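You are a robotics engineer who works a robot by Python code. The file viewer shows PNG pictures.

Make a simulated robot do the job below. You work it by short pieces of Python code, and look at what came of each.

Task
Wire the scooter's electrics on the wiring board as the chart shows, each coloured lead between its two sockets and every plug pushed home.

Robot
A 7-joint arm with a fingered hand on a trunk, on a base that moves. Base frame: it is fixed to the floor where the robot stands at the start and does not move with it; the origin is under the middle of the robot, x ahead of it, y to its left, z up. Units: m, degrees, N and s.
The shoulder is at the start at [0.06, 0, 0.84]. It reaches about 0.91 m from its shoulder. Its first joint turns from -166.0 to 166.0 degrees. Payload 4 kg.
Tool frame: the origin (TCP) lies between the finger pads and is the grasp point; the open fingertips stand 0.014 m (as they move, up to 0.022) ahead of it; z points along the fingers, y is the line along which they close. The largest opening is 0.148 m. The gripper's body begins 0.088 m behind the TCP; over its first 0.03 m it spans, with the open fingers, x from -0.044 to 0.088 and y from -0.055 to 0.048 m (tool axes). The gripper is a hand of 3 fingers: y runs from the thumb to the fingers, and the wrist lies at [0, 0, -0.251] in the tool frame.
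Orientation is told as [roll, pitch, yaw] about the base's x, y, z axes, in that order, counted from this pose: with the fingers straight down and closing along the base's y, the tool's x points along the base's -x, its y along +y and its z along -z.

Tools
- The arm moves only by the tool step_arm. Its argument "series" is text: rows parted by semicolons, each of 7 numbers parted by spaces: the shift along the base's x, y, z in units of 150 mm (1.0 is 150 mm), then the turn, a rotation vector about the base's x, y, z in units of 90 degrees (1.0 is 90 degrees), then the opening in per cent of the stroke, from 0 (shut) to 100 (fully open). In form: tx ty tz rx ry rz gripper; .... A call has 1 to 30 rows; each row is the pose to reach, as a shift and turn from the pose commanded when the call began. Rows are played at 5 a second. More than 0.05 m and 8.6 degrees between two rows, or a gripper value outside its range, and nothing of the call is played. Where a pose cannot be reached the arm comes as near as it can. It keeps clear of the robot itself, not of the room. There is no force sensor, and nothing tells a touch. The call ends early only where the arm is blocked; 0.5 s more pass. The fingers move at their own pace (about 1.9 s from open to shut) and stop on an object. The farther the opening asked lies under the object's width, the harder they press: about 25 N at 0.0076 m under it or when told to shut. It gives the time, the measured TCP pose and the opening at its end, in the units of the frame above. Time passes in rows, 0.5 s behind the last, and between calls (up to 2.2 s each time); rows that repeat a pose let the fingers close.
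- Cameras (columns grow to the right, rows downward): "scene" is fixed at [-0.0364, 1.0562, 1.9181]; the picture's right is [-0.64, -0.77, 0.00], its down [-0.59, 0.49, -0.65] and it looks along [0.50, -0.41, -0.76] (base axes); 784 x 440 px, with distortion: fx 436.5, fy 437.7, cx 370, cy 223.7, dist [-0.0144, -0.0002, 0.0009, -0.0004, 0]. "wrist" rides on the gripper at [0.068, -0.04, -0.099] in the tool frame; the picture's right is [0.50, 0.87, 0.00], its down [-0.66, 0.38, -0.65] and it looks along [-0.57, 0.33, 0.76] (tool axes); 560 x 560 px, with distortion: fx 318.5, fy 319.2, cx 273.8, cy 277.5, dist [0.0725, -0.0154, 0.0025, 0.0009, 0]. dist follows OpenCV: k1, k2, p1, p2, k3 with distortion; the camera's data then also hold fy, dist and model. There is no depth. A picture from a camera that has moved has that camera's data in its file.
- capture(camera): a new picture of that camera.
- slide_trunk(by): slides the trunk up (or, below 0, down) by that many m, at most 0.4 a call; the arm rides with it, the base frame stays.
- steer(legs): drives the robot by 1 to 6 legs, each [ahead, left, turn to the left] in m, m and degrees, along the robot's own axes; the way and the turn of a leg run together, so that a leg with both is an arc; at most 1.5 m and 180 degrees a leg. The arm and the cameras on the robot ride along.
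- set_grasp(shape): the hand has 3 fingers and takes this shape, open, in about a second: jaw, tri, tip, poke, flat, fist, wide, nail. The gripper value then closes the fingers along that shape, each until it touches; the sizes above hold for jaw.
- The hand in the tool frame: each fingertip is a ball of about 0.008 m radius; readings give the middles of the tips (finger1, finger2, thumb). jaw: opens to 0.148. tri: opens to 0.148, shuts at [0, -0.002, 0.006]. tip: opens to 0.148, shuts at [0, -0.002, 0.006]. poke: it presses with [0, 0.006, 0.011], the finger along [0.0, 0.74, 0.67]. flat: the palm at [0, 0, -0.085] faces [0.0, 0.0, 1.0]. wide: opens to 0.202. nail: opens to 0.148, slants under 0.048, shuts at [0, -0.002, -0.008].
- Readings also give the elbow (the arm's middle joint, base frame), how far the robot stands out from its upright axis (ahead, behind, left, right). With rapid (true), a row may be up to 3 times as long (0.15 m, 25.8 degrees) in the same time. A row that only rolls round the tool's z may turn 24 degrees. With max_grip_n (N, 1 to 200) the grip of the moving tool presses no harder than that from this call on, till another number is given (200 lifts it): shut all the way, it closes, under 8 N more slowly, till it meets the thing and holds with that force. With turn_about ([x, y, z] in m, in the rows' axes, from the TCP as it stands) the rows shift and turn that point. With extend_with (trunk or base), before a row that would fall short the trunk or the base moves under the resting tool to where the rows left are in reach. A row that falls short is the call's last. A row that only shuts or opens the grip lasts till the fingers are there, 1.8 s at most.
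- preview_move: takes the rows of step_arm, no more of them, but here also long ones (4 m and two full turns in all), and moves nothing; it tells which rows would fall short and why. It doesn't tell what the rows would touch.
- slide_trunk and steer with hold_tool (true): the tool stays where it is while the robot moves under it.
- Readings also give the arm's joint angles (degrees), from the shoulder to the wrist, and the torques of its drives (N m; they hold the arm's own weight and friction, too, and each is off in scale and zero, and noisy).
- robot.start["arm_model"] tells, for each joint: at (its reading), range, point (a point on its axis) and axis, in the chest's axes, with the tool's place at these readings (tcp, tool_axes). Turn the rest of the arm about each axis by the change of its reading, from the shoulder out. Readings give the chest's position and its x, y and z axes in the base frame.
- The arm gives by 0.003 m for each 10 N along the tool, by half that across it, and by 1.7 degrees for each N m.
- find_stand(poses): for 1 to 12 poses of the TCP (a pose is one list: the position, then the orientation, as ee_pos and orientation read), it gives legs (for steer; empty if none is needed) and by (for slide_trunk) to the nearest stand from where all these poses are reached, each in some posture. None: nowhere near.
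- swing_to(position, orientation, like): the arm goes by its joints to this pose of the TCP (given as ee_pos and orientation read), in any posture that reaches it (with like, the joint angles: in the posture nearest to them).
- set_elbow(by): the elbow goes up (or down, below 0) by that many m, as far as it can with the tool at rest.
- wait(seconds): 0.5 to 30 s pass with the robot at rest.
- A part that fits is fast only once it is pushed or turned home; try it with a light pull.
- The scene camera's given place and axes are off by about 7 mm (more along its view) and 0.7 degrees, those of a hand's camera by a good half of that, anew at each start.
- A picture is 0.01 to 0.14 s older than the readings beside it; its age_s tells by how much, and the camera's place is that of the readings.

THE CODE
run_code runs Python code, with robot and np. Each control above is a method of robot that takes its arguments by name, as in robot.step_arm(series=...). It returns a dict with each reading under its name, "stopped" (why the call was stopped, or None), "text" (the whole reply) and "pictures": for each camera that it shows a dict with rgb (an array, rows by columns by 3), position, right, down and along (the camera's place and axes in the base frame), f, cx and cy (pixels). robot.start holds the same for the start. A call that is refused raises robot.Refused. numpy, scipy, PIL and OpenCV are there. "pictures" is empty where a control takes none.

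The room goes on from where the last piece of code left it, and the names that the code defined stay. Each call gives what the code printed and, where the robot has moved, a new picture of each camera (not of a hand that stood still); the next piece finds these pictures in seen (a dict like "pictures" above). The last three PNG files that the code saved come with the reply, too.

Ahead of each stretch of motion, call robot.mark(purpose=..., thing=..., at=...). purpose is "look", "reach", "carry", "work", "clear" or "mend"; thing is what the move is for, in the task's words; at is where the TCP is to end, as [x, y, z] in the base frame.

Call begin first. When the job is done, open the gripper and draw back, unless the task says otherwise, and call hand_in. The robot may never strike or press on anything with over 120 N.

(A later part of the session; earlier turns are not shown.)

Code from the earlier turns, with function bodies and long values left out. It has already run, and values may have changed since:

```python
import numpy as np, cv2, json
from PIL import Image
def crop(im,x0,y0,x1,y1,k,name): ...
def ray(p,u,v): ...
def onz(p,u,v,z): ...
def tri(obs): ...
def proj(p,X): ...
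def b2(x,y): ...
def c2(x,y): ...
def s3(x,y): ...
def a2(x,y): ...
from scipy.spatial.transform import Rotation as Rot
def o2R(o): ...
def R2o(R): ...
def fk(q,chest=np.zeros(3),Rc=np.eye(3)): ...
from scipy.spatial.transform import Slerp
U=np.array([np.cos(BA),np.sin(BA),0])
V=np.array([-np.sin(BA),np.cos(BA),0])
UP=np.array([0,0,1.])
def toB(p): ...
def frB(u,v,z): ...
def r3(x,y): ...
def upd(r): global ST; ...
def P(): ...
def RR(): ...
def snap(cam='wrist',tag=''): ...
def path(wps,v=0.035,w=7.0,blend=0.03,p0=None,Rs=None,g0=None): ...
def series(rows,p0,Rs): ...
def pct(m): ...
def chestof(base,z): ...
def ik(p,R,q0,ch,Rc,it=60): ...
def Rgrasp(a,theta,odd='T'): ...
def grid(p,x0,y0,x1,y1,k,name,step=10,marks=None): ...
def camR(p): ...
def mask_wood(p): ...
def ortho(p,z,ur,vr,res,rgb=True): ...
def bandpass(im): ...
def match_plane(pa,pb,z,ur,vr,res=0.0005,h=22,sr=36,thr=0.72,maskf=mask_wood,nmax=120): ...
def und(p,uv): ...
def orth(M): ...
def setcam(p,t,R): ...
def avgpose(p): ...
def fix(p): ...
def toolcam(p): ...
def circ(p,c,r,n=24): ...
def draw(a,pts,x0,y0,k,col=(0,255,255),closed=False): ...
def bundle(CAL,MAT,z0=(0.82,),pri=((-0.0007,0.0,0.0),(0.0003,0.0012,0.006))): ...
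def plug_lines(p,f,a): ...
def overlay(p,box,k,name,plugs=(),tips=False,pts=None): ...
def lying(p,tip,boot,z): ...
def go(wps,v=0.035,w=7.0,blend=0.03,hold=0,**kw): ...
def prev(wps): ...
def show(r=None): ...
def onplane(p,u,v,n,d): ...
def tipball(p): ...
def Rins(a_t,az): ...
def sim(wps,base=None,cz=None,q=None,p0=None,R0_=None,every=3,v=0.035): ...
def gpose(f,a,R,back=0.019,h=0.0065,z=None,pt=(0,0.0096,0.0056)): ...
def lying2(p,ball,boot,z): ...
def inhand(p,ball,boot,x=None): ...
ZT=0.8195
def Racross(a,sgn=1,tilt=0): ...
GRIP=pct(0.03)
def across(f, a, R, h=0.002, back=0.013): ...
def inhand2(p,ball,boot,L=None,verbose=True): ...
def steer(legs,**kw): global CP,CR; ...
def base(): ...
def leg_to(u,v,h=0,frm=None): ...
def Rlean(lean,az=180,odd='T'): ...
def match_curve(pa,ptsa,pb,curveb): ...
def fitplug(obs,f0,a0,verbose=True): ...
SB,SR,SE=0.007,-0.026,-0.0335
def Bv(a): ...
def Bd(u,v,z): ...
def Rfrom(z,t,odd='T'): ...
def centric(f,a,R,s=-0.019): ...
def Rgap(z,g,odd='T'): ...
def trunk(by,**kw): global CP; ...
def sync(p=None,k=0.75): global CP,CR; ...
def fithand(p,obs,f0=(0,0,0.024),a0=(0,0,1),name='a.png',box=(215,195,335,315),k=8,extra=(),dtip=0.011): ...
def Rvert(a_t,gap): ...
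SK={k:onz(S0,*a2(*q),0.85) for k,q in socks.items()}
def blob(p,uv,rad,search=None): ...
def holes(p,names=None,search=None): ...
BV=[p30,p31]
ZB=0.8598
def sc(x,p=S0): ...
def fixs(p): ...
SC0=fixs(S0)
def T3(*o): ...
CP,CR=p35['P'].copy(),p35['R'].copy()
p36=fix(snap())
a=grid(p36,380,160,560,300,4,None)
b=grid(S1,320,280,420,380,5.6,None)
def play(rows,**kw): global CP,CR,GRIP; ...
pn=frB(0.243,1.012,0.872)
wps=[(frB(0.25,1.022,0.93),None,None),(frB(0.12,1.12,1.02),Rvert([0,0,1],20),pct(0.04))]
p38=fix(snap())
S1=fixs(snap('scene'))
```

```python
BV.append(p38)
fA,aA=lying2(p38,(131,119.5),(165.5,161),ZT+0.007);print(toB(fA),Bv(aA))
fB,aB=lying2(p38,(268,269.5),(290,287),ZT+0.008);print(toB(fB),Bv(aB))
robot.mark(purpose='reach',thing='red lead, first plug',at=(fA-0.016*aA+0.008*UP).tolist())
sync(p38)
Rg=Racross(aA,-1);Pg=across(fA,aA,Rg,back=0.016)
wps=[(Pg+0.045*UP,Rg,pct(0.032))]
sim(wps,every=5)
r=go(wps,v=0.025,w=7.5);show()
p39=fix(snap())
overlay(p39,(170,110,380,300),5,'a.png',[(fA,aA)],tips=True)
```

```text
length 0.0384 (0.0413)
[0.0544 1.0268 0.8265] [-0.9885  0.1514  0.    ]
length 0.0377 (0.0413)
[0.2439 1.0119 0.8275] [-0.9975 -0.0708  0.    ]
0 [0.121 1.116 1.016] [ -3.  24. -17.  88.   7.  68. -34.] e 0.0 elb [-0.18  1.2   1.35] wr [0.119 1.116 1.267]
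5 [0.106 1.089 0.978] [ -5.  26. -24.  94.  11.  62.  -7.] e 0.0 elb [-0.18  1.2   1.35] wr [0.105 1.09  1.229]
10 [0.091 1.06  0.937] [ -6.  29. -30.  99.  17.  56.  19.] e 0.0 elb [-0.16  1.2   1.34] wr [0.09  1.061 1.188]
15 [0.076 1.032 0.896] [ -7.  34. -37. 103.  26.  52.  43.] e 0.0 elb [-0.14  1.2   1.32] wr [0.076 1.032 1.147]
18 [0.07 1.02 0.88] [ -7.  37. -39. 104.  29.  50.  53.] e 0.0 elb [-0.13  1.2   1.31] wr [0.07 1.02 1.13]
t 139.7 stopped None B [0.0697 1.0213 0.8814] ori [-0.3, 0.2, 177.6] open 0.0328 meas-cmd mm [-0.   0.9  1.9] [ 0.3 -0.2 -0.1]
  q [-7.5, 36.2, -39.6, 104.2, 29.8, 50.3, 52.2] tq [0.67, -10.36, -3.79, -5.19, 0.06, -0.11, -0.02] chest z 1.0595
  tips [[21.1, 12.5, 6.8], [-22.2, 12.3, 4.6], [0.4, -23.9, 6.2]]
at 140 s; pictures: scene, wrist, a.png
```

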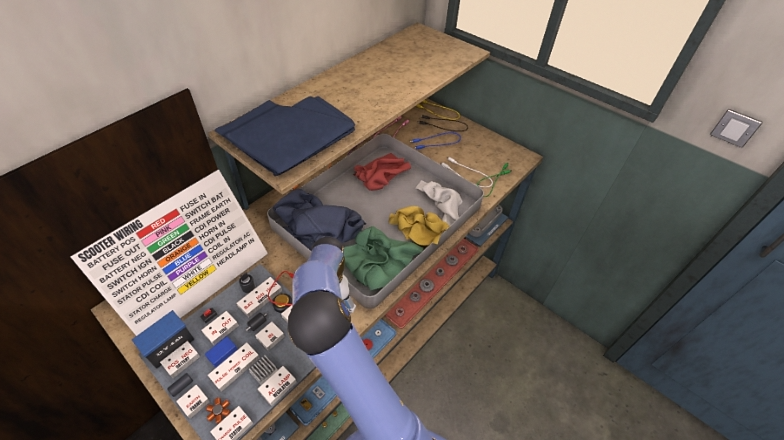

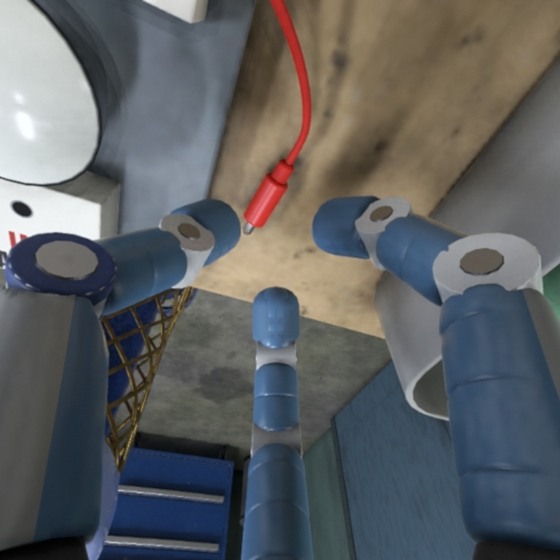

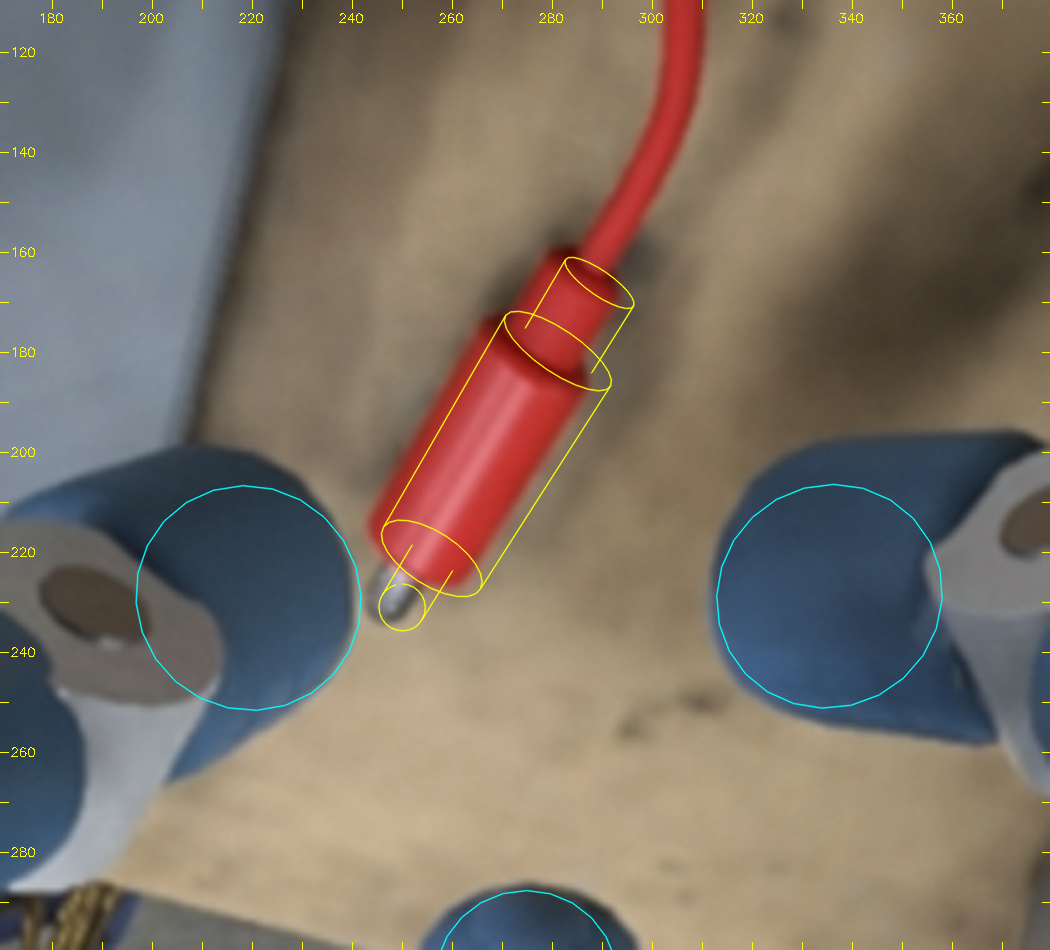

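```python
fA,aA=fitplug([(p38,SB,131,119.5,1),(p38,SE,165.5,161,1),(p39,SB,247.5,229.5,0.7),(p39,SE,287,164,0.7)],fA,aA);print(toB(fA),Bv(aA))
sync(p39)
Rg=Racross(aA,-1);c=fA-0.016*aA
Pg=np.array([c[0],c[1],ZT+0.0082])-Rg@np.array([0,-0.0045,0.006]);print(toB(Pg))
r=go([(Pg+0.014*UP,Rg,pct(0.027)),(Pg,Rg,pct(0.027))],v=0.014,blend=0.005);show()
p40=fix(snap())
overlay(p40,(190,170,360,330),5,'a.png',[(fA,aA)],tips=True)
r=play([(CP,CR,0)],max_grip_n=10);show()
p41=fix(snap())
overlay(p41,(200,190,340,320),7,'b.png',tips=True)
```

```text
res [ 0.2 -1.7  2.1  0.6  0.3  0.5  0.4  0.2] sd mm [0.4 0.4 1. ] deg [0.8 1.9]
[0.0549 1.0281 0.8271] [-0.9883  0.1527  0.0055]
[0.0701 1.0212 0.8337]
t 141.1 stopped None B [0.0691 1.0207 0.834 ] ori [0.0, -0.2, 177.7] open 0.0265 meas-cmd mm [-0.9 -0.7  0.3] [0.  0.2 0.1]
  q [-5.1, 41.3, -36.0, 105.0, 33.2, 44.9, 49.9] tq [-0.17, -9.63, -2.86, -3.95, 0.21, 0.04, -0.01] chest z 1.0596
  tips [[17.6, 9.2, 6.1], [-17.5, 11.0, 6.2], [-0.4, -19.9, 5.5]]
t 141.8 stopped None B [0.0689 1.0214 0.8346] ori [0.0, -0.1, 177.7] open 0.0159 meas-cmd mm [-1.2  0.   0.9] [0.  0.1 0.1]
  q [-5.2, 41.2, -36.1, 105.0, 33.2, 44.9, 50.0] tq [0.45, -9.38, -3.57, -3.9, 0.02, -0.23, 0.0] chest z 1.0596
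  tips [[14.0, 7.9, 6.0], [-14.2, 8.8, 6.4], [-0.1, -16.0, 5.9]]
at 142 s; pictures: scene, wrist, a.png, b.png
```

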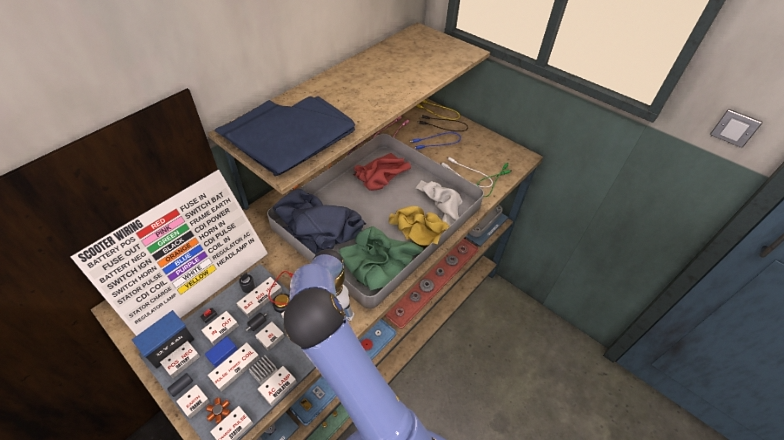

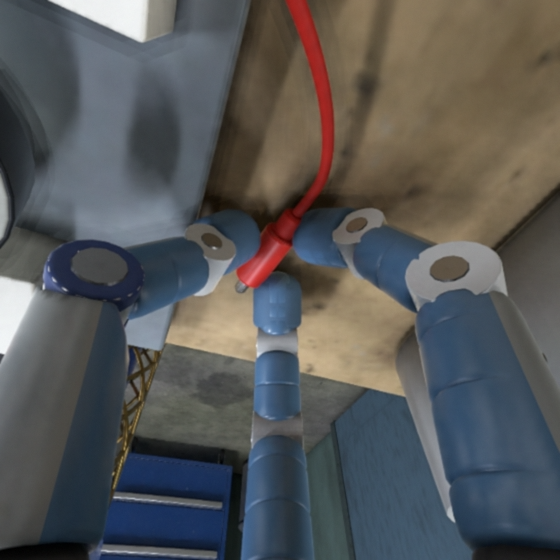

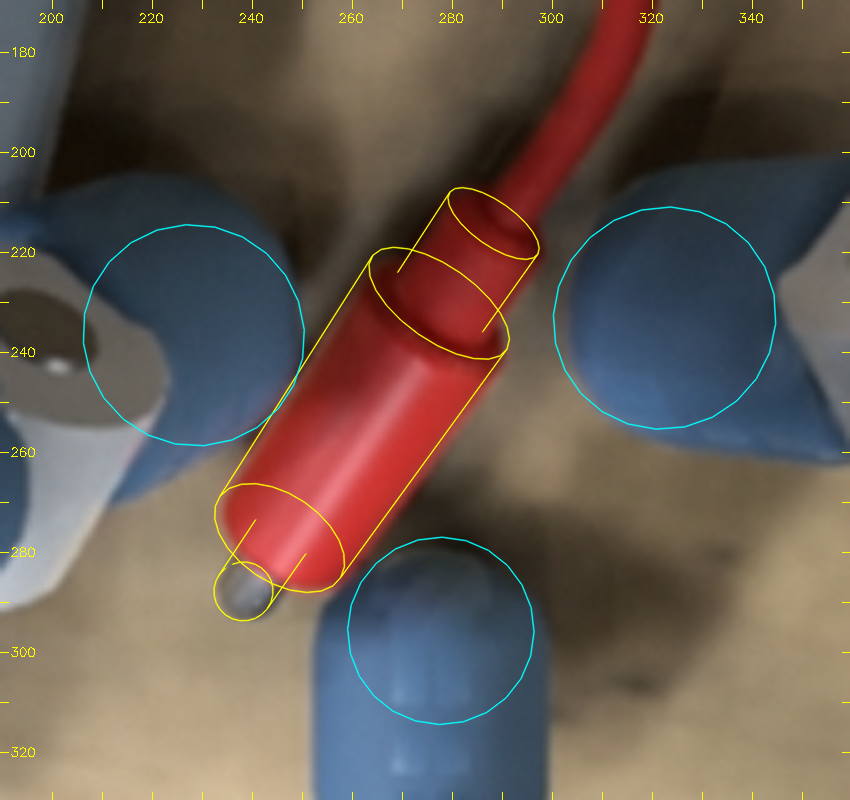

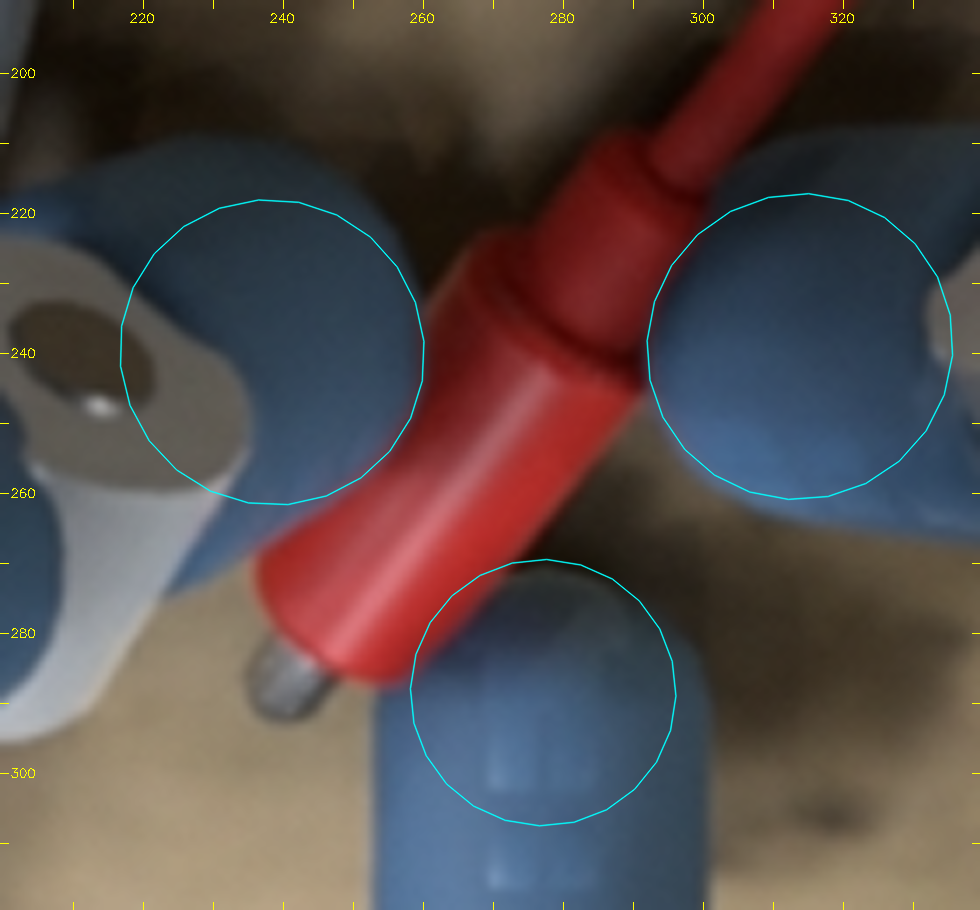

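```python
robot.mark(purpose='carry',thing='red lead, first plug to FUSE IN',at=(SK['FUSE_IN']+0.018*UP).tolist())
r=play([(CP,CR,0)]*3+path([(CP+0.035*UP,None,0)],v=0.01,p0=CP,Rs=CR));show()
p42=fix(snap())
overlay(p42,(200,190,340,320),7,'b.png',tips=True)
```

```text
t 143.9 stopped None B [0.0692 1.0197 0.8676] ori [0.1, -0.1, 177.7] open 0.0152 meas-cmd mm [-0.7 -1.6 -1.1] [-0.1  0.1  0.1]
  q [-6.9, 37.8, -38.4, 104.3, 30.3, 48.7, 52.1] tq [0.37, -9.91, -4.06, -5.47, 0.06, 0.13, 0.01] chest z 1.0595
  tips [[10.1, 5.4, 4.0], [-8.5, 6.3, 3.7], [-0.1, -14.6, 6.5]]
at 144 s; pictures: scene, wrist, b.png
```

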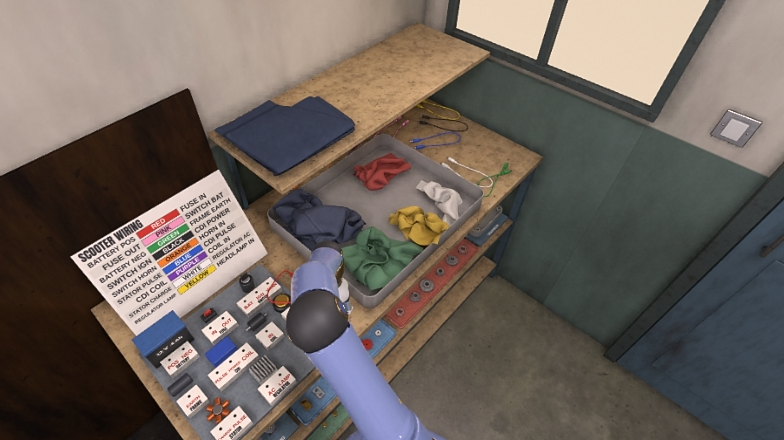

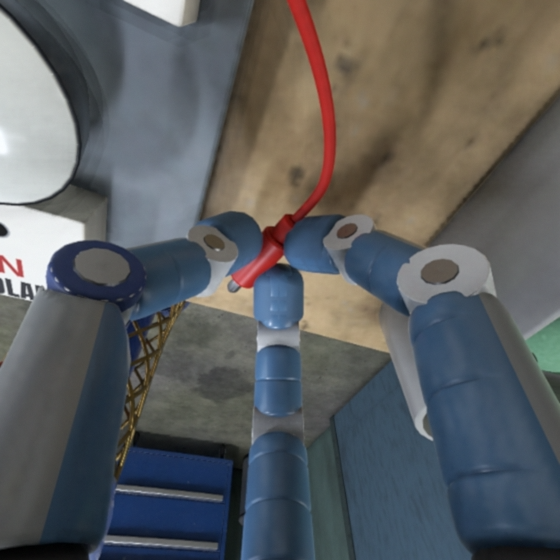

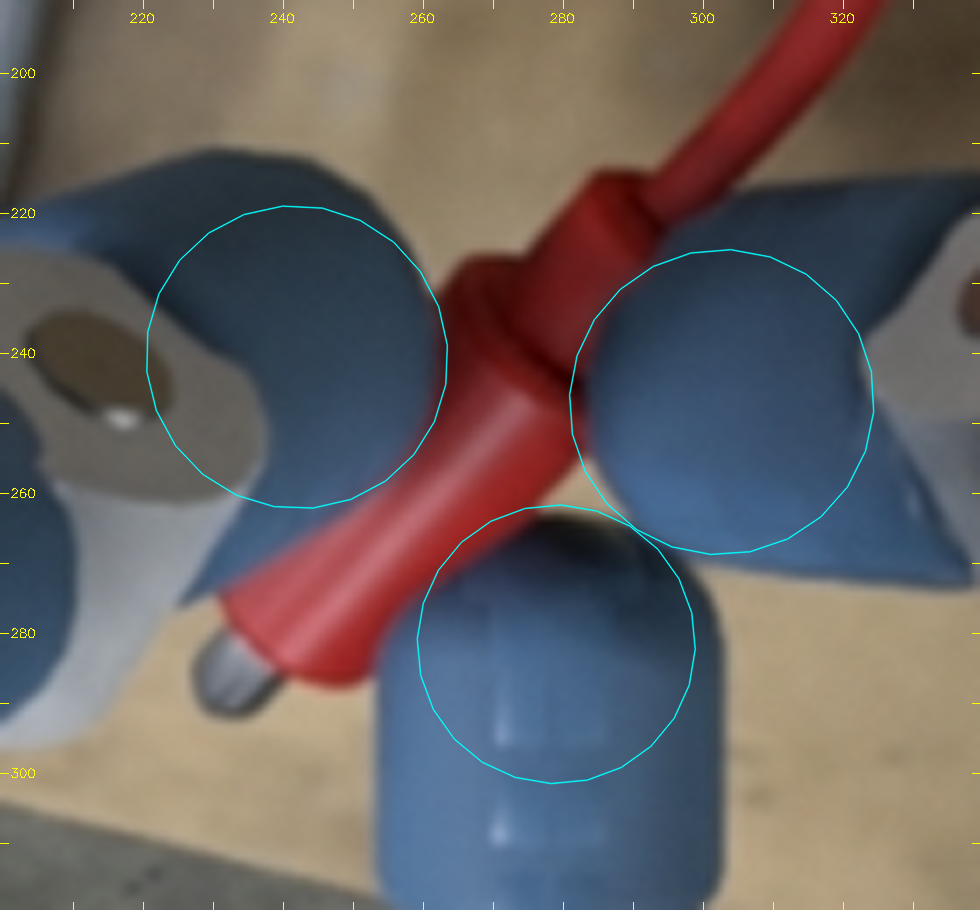

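```python
f_,a_=fithand(p42,[(SB,233,286,0.7),(SE,288.5,220.5,1),(SR,274,238.5,1),(0,242.5,276,1)],f0=(-0.016,-0.005,0.009),a0=(-1,0,0),box=(205,195,325,315))
print('ball',(f_+SB*a_)*1e3)
def Rplug(a_t,phi,az=180,side=0.):
    """the plug (axis a_t in the tool) points phi from straight down toward azimuth az, the side that the hand leans to"""
    R=Rins(a_t,az);H=np.cos(np.radians(az))*U+np.sin(np.radians(az))*V
    return Rot.from_rotvec(np.cross(-UP,H)*np.radians(phi)).as_matrix()@R
def handpts(tips):
    """spheres (centre, radius) in the tool frame"""
    o=[]
    for t,az in zip(tips,(30,150,-90)):
        e=np.array([np.cos(np.radians(az)),np.sin(np.radians(az)),0]);r=t@e;lat=t-r*e-t[2]*UP
        o+=[(t,0.009),(t+0.0135*e-0.025*UP-0.2*lat,0.0125),(e*(0.039+0.58*r)-0.041*UP+0.5*lat,0.014),(e*0.036-0.088*UP,0.013)]
    return o+[(np.array([0,0,-0.115]),0.048),(np.array([0.068,-0.04,-0.104]),0.02)]
for phi in(0,25,30,35):
    R=Rplug(a_,phi);p=SK['FUSE_IN']-R@(f_+SB*a_)-0.001*UP
    print(phi,'elev',round(np.degrees(np.arcsin(-R[2,2])),1),R2o(R).round(1),[(round(toB(p+R@c)[0],3),round(((p+R@c)[2]-rr-ZB)*1e3,1)) for c,rr in handpts(p42['tips'])][4:13])
R=Rplug(a_,32);p=SK['FUSE_IN']-R@(f_+SB*a_)
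sim([(frB(0.1,1.08,0.96),None,0),(p+0.05*UP,R,0),(p,R,0)])
```

```text
res [ 0.7  0.3 -1.3  1.8  1.7 -2.6 -1.   0.7 -1.7  2.  -0.3  0.7] sd mm [0.9 0.4 1.2] deg [1.3 0.9]
f [-20.1  -5.4  11.6] a [-0.996 -0.075  0.048] theta 87.2 tips along [-31.2 -12.8 -19.5] dist [10.5 13.1 11.5]
ball [-27.0516  -5.9424  11.9681]
0 elev 2.8 [  57.3   84.9 -116.2] [(np.float64(0.268), np.float64(9.8)), (np.float64(0.242), np.float64(-3.8)), (np.float64(0.222), np.float64(-21.9)), (np.float64(0.175), np.float64(-11.5)), (np.float64(0.271), np.float64(16.5)), (np.float64(0.246), np.float64(13.2)), (np.float64(0.223), np.float64(11.3)), (np.float64(0.176), np.float64(15.5)), (np.float64(0.149), np.float64(-15.5))]
25 elev 27.8 [   8.1   61.9 -164.4] [(np.float64(0.277), np.float64(11.0)), (np.float64(0.249), np.float64(9.2)), (np.float64(0.224), np.float64(1.3)), (np.float64(0.185), np.float64(30.5)), (np.float64(0.282), np.float64(15.8)), (np.float64(0.26), np.float64(23.0)), (np.float64(0.239), np.float64(30.7)), (np.float64(0.198), np.float64(54.4)), (np.float64(0.175), np.float64(34.4))]
30 elev 32.8 [   6.7   57.  -165.7] [(np.float64(0.279), np.float64(10.8)), (np.float64(0.251), np.float64(11.3)), (np.float64(0.225), np.float64(5.7)), (np.float64(0.19), np.float64(38.2)), (np.float64(0.285), np.float64(15.0)), (np.float64(0.263), np.float64(24.2)), (np.float64(0.243), np.float64(33.7)), (np.float64(0.204), np.float64(60.9)), (np.float64(0.183), np.float64(42.8))]
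35 elev 37.8 [   5.5   52.  -166.6] [(np.float64(0.28), np.float64(10.4)), (np.float64(0.254), np.float64(13.3)), (np.float64(0.227), np.float64(9.9)), (np.float64(0.195), np.float64(45.4)), (np.float64(0.287), np.float64(14.1)), (np.float64(0.266), np.float64(25.1)), (np.float64(0.248), np.float64(36.3)), (np.float64(0.211), np.float64(66.8)), (np.float64(0.191), np.float64(50.4))]
0 [0.073 1.027 0.877] [ -8.  37. -39. 103.  30.  50.  53.] e 0.0 elb [-0.13  1.2   1.31] wr [0.073 1.027 1.128]
3 [0.099 1.076 0.948] [-17.  32. -43.  98.  25.  59.  64.] e 0.0 elb [-0.16  1.23  1.33] wr [0.095 1.076 1.199]
6 [0.159 1.145 0.953] [-25.  27. -40. 105.  30.  38.  65.] e 0.0 elb [-0.19  1.25  1.35] wr [0.081 1.151 1.191]
9 [0.225 1.217 0.946] [-22.  27. -23. 111.  43.   8.  54.] e 0.0 elb [-0.18  1.25  1.35] wr [0.07  1.223 1.142]
12 [0.279 1.276 0.921] [ -0.  36.  13. 110.  32. -25.  56.] e 0.0 elb [-0.13  1.21  1.31] wr [0.074 1.277 1.066]
14 [0.281 1.278 0.889] [  1.  41.  15. 110.  28. -29.  58.] e 0.0 elb [-0.11  1.2   1.29] wr [0.075 1.278 1.032]
at 144 s; pictures: a.png
```

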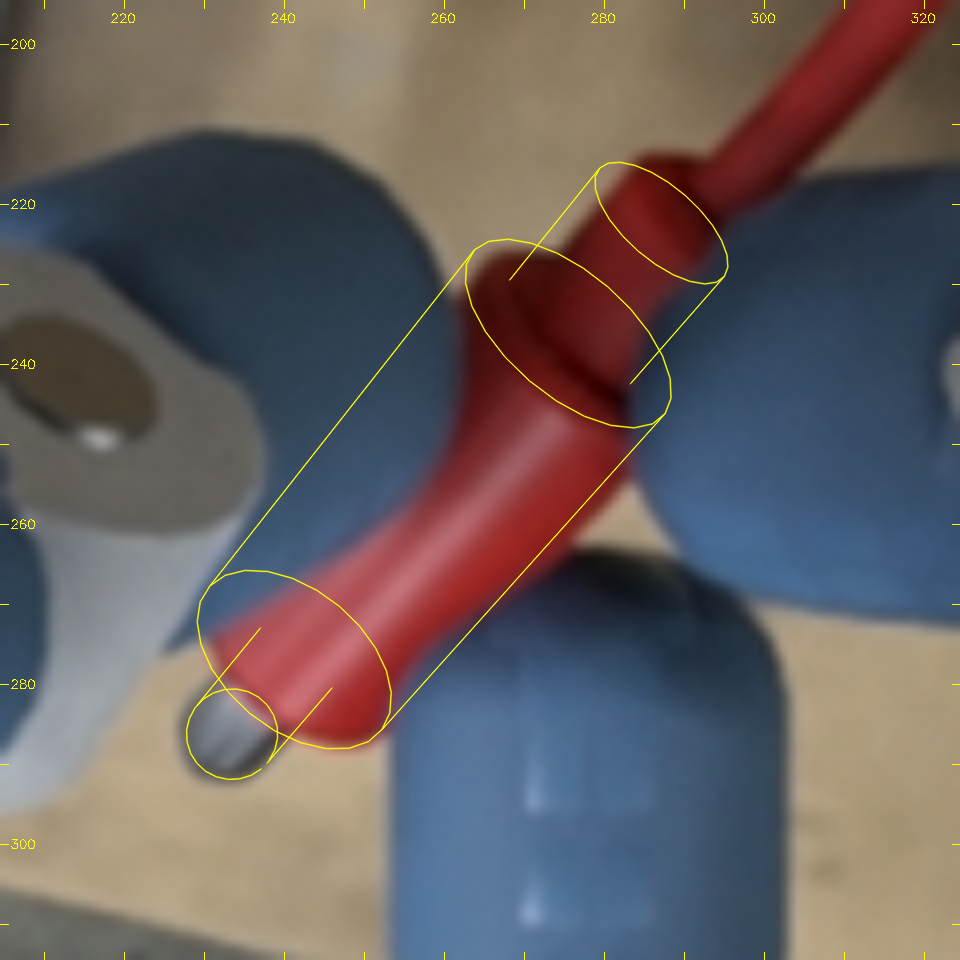

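```python
TC=toolcam(p42)
o,e=ray(TC,233,286);ball=o+e*((0.0105-o[2])/e[2]);print(ball*1e3)
a_=np.array([-0.993,-0.11,0.03]);a_/=np.linalg.norm(a_)
R=Rplug(a_,33);pin=SK['FUSE_IN']-R@ball
for d in [(0,0,0.025),(0.01,0,0.025),(-0.01,0,0.025),(0,0.01,0.025),(0,-0.01,0.025)]:
    p=pin+d[0]*U+d[1]*V+d[2]*UP;print(d,proj(TC,R.T@(SK['FUSE_IN']-p)))
pre=pin+0.025*UP
wps=[(frB(0.10,1.07,0.95),None,0),(pre+0.03*UP-0.02*U,R,0),(pre,R,0)]
print(prev(wps)[:300])
sync(p42)
r=go(wps,v=0.025,w=6,blend=0.02);show()
p43=fix(snap())
overlay(p43,(170,190,350,370),6,'a.png',pts=[SK['FUSE_IN'],SK['FUSE_OUT'],p43['P']+p43['R']@ball])
```

```text
[-25.7792  -6.6148  10.5   ]
(0, 0, 0.025) [[214.2025 291.715 ]]
(0.01, 0, 0.025) [[206.0212 310.0235]]
(-0.01, 0, 0.025) [[222.0059 274.2016]]
(0, 0.01, 0.025) [[231.273  300.1353]]
(0, -0.01, 0.025) [[196.2286 282.8772]]
every row is in reach
fingertips at the last pose, as now bent (base frame): [[0.661, 1.037, 0.919], [0.651, 1.034, 0.903], [0.654, 1.057, 0.907]]
t 148.1 stopped None B [0.2829 1.2792 0.9139] ori [8.6, 54.7, -162.9] open 0.0 meas-cmd mm [1.4 1.3 1.5] [0.2 0.2 0. ]
  q [-1.4, 37.6, 12.0, 109.8, 30.5, -25.7, 56.0] tq [0.64, -10.96, 1.87, -5.16, -0.13, -1.17, 0.02] chest z 1.0599
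  tips [[5.4, 2.8, 6.5], [-5.9, 2.5, 7.5], [0.2, -5.7, 7.4]]
at 148 s; pictures: scene, wrist, a.png
```

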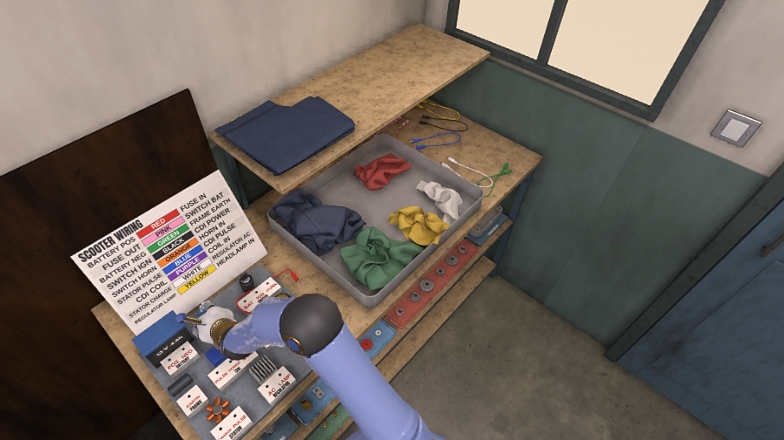

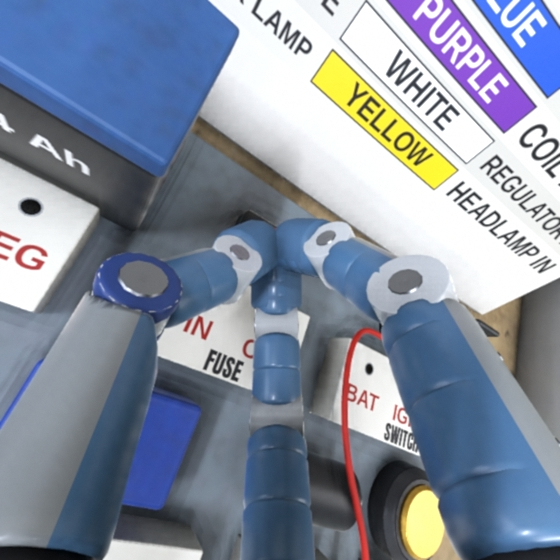

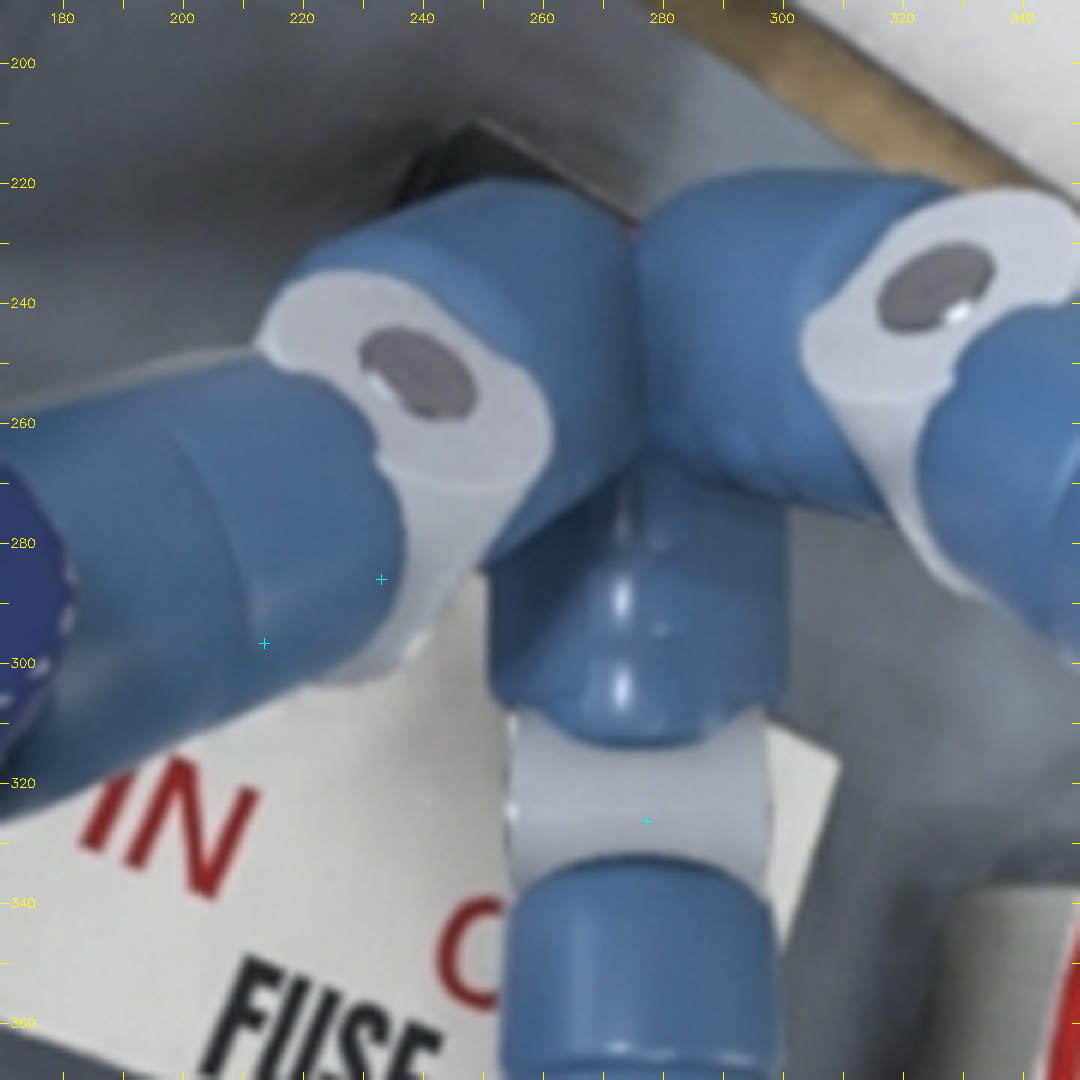

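```python
robot.mark(purpose='mend',thing='red lead, grasp anew after it slipped',at=frB(0.1,1.15,0.85).tolist())
sync(p43)
wps=[(frB(0.24,1.26,0.97),None,None),(frB(0.13,1.17,1.02),Racross(-U,-1),None)]
sim(wps,every=4)
r=go(wps,v=0.03,w=7);show()
p44=fix(snap());S1=fixs(snap('scene'))
```

```text
0 [0.277 1.276 0.921] [ -1.  36.  12. 111.  30. -25.  56.] e 0.0 elb [-0.13  1.21  1.31] wr [0.071 1.276 1.064]
4 [0.218 1.242 0.98 ] [-22.  21. -18. 116.  52.   1.  41.] e 0.0 elb [-0.21  1.24  1.36] wr [0.043 1.244 1.159]
8 [0.168 1.201 1.003] [-43.  28. -56. 101.  34.  47.  63.] e 0.0 elb [-0.21  1.3   1.35] wr [0.086 1.204 1.24 ]
12 [0.13 1.17 1.02] [-34.  34. -56.  87.  29.  74.  65.] e 0.0 elb [-0.17  1.29  1.33] wr [0.13  1.17  1.271]
t 151.2 stopped None B [0.1266 1.1715 1.02  ] ori [-0.1, 0.2, -173.9] open 0.0 meas-cmd mm [-3.6  1.1  0. ] [ 0.1 -0.2 -0.3]
  q [-35.8, 33.6, -57.0, 88.2, 29.0, 73.9, 65.1] tq [0.62, -9.05, -4.61, -6.49, 0.03, 0.14, -0.01] chest z 1.0595
  tips [[5.4, 2.8, 6.5], [-5.9, 2.5, 7.5], [0.2, -5.7, 7.4]]
at 151 s; pictures: scene, wrist
```

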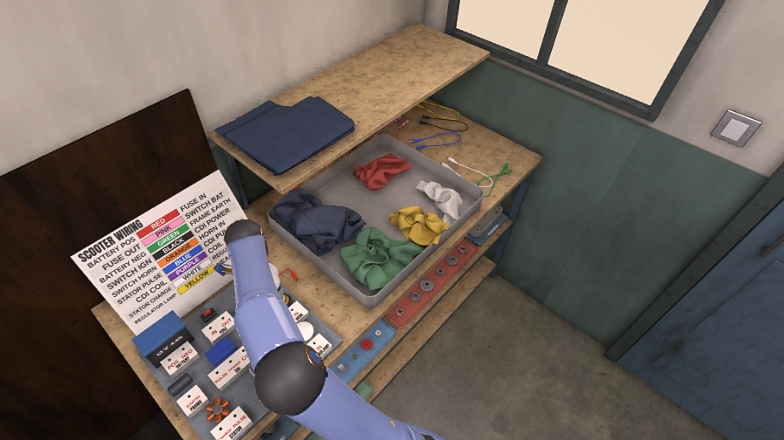

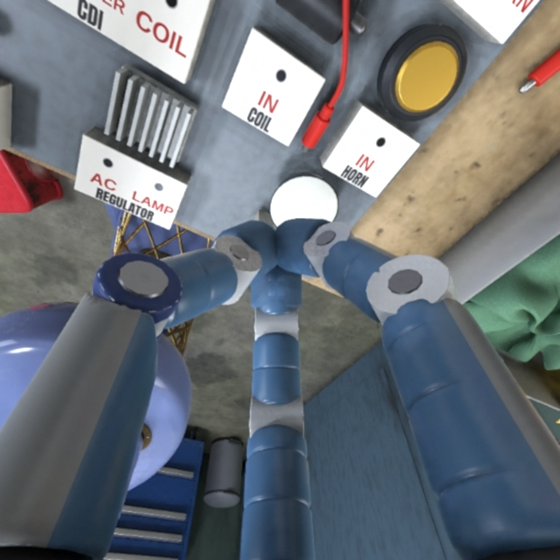

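```python
BV.append(p44)
a=grid(p44,280,70,360,170,8,None);b=grid(p44,490,20,560,120,8,None);Image.fromarray(np.hstack([a,b])).save('a.png')
print({k:(toB(onz(p44,*b[:2],ZB))-toB(SK[k])).round(4) for k,b in holes(p44).items()})
print('board corners',[toB(onz(p44,*q,z)) for z in (0.833,0.8375) for q in [(352,232),(495,50)]])
print('tub foot',[toB(onz(p44,*q,ZT)) for q in [(445,250),(559,145)]], 'rim',[toB(onz(p36,*q,0.9)) for q in [(240,10),(5,285)]],[toB(onz(SC0,*s3(*q),0.9)) for q in [(275,665),(550,890)]])
```

```text
{'COIL_IN': array([0.001 , 0.0017, 0.    ]), 'HORN_IN': array([0.0009, 0.0017, 0.    ]), 'REG_AC': array([0.0018, 0.0009, 0.    ]), 'REG_LAMP': array([0.0018, 0.0011, 0.    ])}
board corners [array([0.0775, 1.0506, 0.833 ]), array([0.2418, 1.059 , 0.833 ]), array([0.0793, 1.0532, 0.8375]), array([0.241 , 1.0614, 0.8375])]
tub foot [array([0.1034, 0.9396, 0.8195]), array([0.2267, 0.945 , 0.8195])] rim [array([0.1965, 0.9424, 0.9   ]), array([0.2999, 0.9437, 0.9   ])] [array([0.421 , 0.9532, 0.9   ]), array([0.0294, 0.9477, 0.9   ])]
at 151 s; pictures: a.png
```

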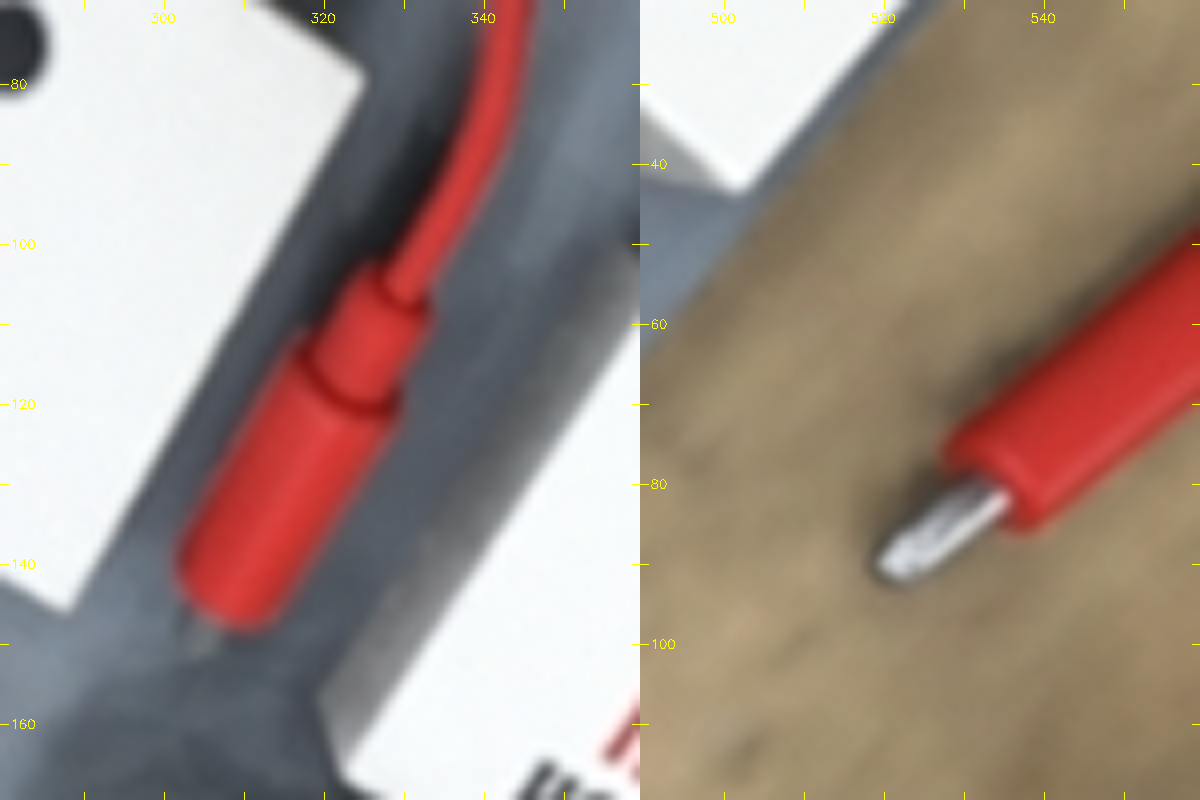

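```python
def path(wps,v=0.035,w=7.0,blend=0.03,p0=None,Rs=None,g0=None):
    p0=CP if p0 is None else p0; Rs=CR if Rs is None else Rs; g0=GRIP if g0 is None else g0
    ps=[p0];Rl=[Rs];gs=[g0]
    for p,R,g in wps:
        ps.append(ps[-1] if p is None else np.array(p,float));Rl.append(Rl[-1] if R is None else R);gs.append(gs[-1] if g is None else g)
    T=[0]
    for i in range(1,len(ps)):
        a=np.degrees(Rot.from_matrix(Rl[i]@Rl[i-1].T).magnitude())
        T.append(T[-1]+max(np.linalg.norm(ps[i]-ps[i-1])/v,a/w,0.05))
    T=np.array(T);L=T[-1]
    sl=Slerp(T,Rot.from_matrix(np.array(Rl)));ps=np.array(ps)
    n=int(np.ceil(L))+ (2 if L>2 else 1 if L>0.6 else 0)
    wts=np.ones(n)
    if n>=3: wts[0]=wts[-1]=0.4
    if n>=6: wts[0]=wts[-1]=0.3;wts[1]=wts[-2]=0.7
    tt=np.minimum(np.cumsum(wts)/wts.sum()*L,L)
    out=[]
    for t in tt:
        h=max(min(blend/v,t,L-t),0);ts=np.clip(t+h*np.linspace(-1,1,9),0,L)
        p=np.array([np.interp(ts,T,ps[:,k]).mean() for k in range(3)])
        out.append((p,sl(ts).mean().as_matrix(),float(gs[min(np.searchsorted(T,t-1e-9),len(gs)-1)])))   # the opening changes in one step, at the start of a stretch
    return out
sync(p44)
tB=onz(p44,522.5,89.5,ZT+0.006);print(toB(tB),toB(fB+SB*aB))
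fB=tB-SB*aB
robot.mark(purpose='mend',thing='red lead, take the plug on the strip',at=(fB-0.014*aB+0.008*UP).tolist())
Rg=Racross(aB,-1);Pg=across(fB,aB,Rg,back=0.014)
wps=[(Pg+0.11*UP-0.03*U+0.03*V,Rg,pct(0.027)),(Pg+0.045*UP,Rg,None)]
sim(wps+[(Pg,None,None)],every=4)
r=go(wps,v=0.028,w=7.5);show()
p45=fix(snap())
overlay(p45,(170,100,380,300),5,'a.png',[(fB,aB)],tips=True)
```

```text
[0.2372 1.015  0.8255] [0.2369 1.0114 0.8275]
0 [0.133 1.163 1.016] [-33.  35. -56.  86.  30.  74.  64.] e 0.0 elb [-0.16  1.29  1.32] wr [0.133 1.163 1.267]
4 [0.203 1.075 0.963] [-13.  51. -49.  66.  37.  78.  54.] e 0.0 elb [-0.08  1.23  1.25] wr [0.203 1.075 1.214]
8 [0.257 1.014 0.867] [  2.  70. -44.  42.  42.  79.  55.] e 0.0 elb [-0.03  1.16  1.15] wr [0.257 1.014 1.117]
10 [0.258 1.012 0.834] [  3.  72. -43.  42.  42.  76.  55.] e 0.0 elb [-0.03  1.16  1.14] wr [0.258 1.013 1.084]
t 154.1 stopped None B [0.2583 1.0128 0.8772] ori [-0.1, -0.1, -169.6] open 0.0264 meas-cmd mm [-0.2  0.3 -1.3] [ 0.1  0.1 -0.1]
  q [3.1, 68.7, -42.3, 40.9, 39.6, 79.9, 55.9] tq [-0.12, -15.34, -3.85, -5.48, 0.12, -0.07, -0.05] chest z 1.0595
  tips [[19.0, 11.0, 6.3], [-19.2, 11.1, 5.1], [-0.2, -21.6, 6.0]]
at 154 s; pictures: scene, wrist, a.png
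```

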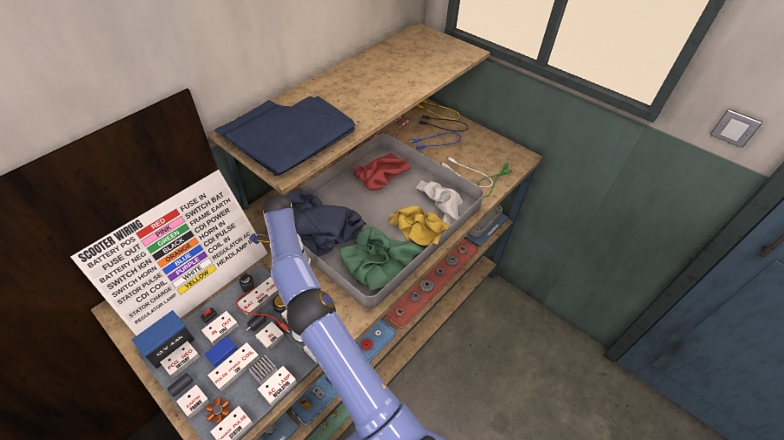

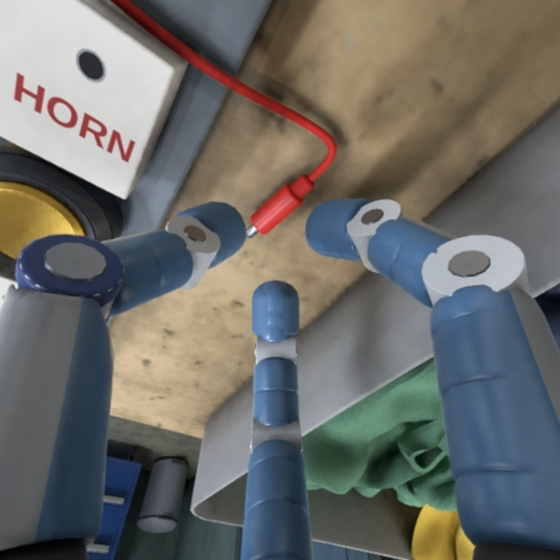

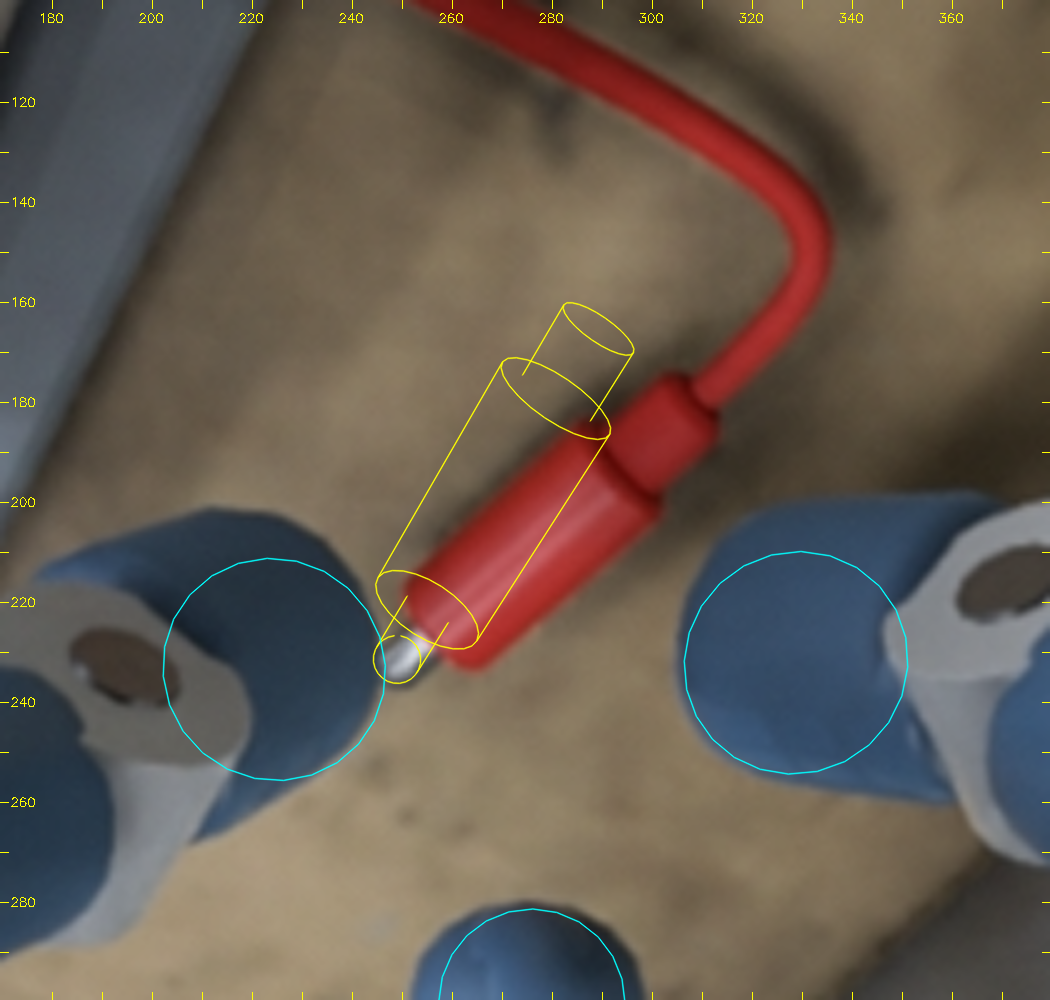

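```python
def lying2(p,ball,boot,z):
    t=onz(p,*ball,z);b=onz(p,*boot,z);a=(t-b)/np.linalg.norm(t-b);print('length',round(np.linalg.norm(t-b),4),'(0.0405)')
    return (t+b)/2+a*(0.0405/2-0.007),a
fB,aB=lying2(p45,(249.5,232.5),(308.5,180.5),ZT+0.006);print(toB(fB),Bv(aB))
sync(p45)
Rg=Racross(aB,-1);c=fB-0.0135*aB
Pg=np.array([c[0],c[1],ZT+0.0065])-Rg@np.array([0,-0.0045,0.006]);print(toB(Pg))
rows=path([(Pg+0.014*UP,Rg,None),(Pg,Rg,None)],v=0.014,blend=0.005)
r=play(rows+[rows[-1]]+[(Pg,Rg,pct(0.011))]*4,max_grip_n=6);show()
p46=fix(snap())
overlay(p46,(200,190,340,320),7,'b.png',[(fB,aB)],tips=True)
```

```text
length 0.0409 (0.0405)
[0.2438 1.0128 0.8255] [-0.9794  0.2017  0.    ]
[0.2561 1.0057 0.832 ]
t 156.7 stopped None B [0.2555 1.0063 0.8344] ori [-0.3, 0.3, 174.9] open 0.0174 meas-cmd mm [-0.7  0.5  2.4] [ 0.3 -0.3  0.1]
  q [2.7, 71.4, -42.7, 44.2, 42.1, 75.0, 69.1] tq [1.7, -12.1, -4.48, -3.2, -0.45, -0.14, -0.01] chest z 1.0595
  tips [[9.9, 6.8, 4.0], [-9.1, 6.8, 3.5], [0.0, -15.7, 5.7]]
at 157 s; pictures: scene, wrist, b.png
```

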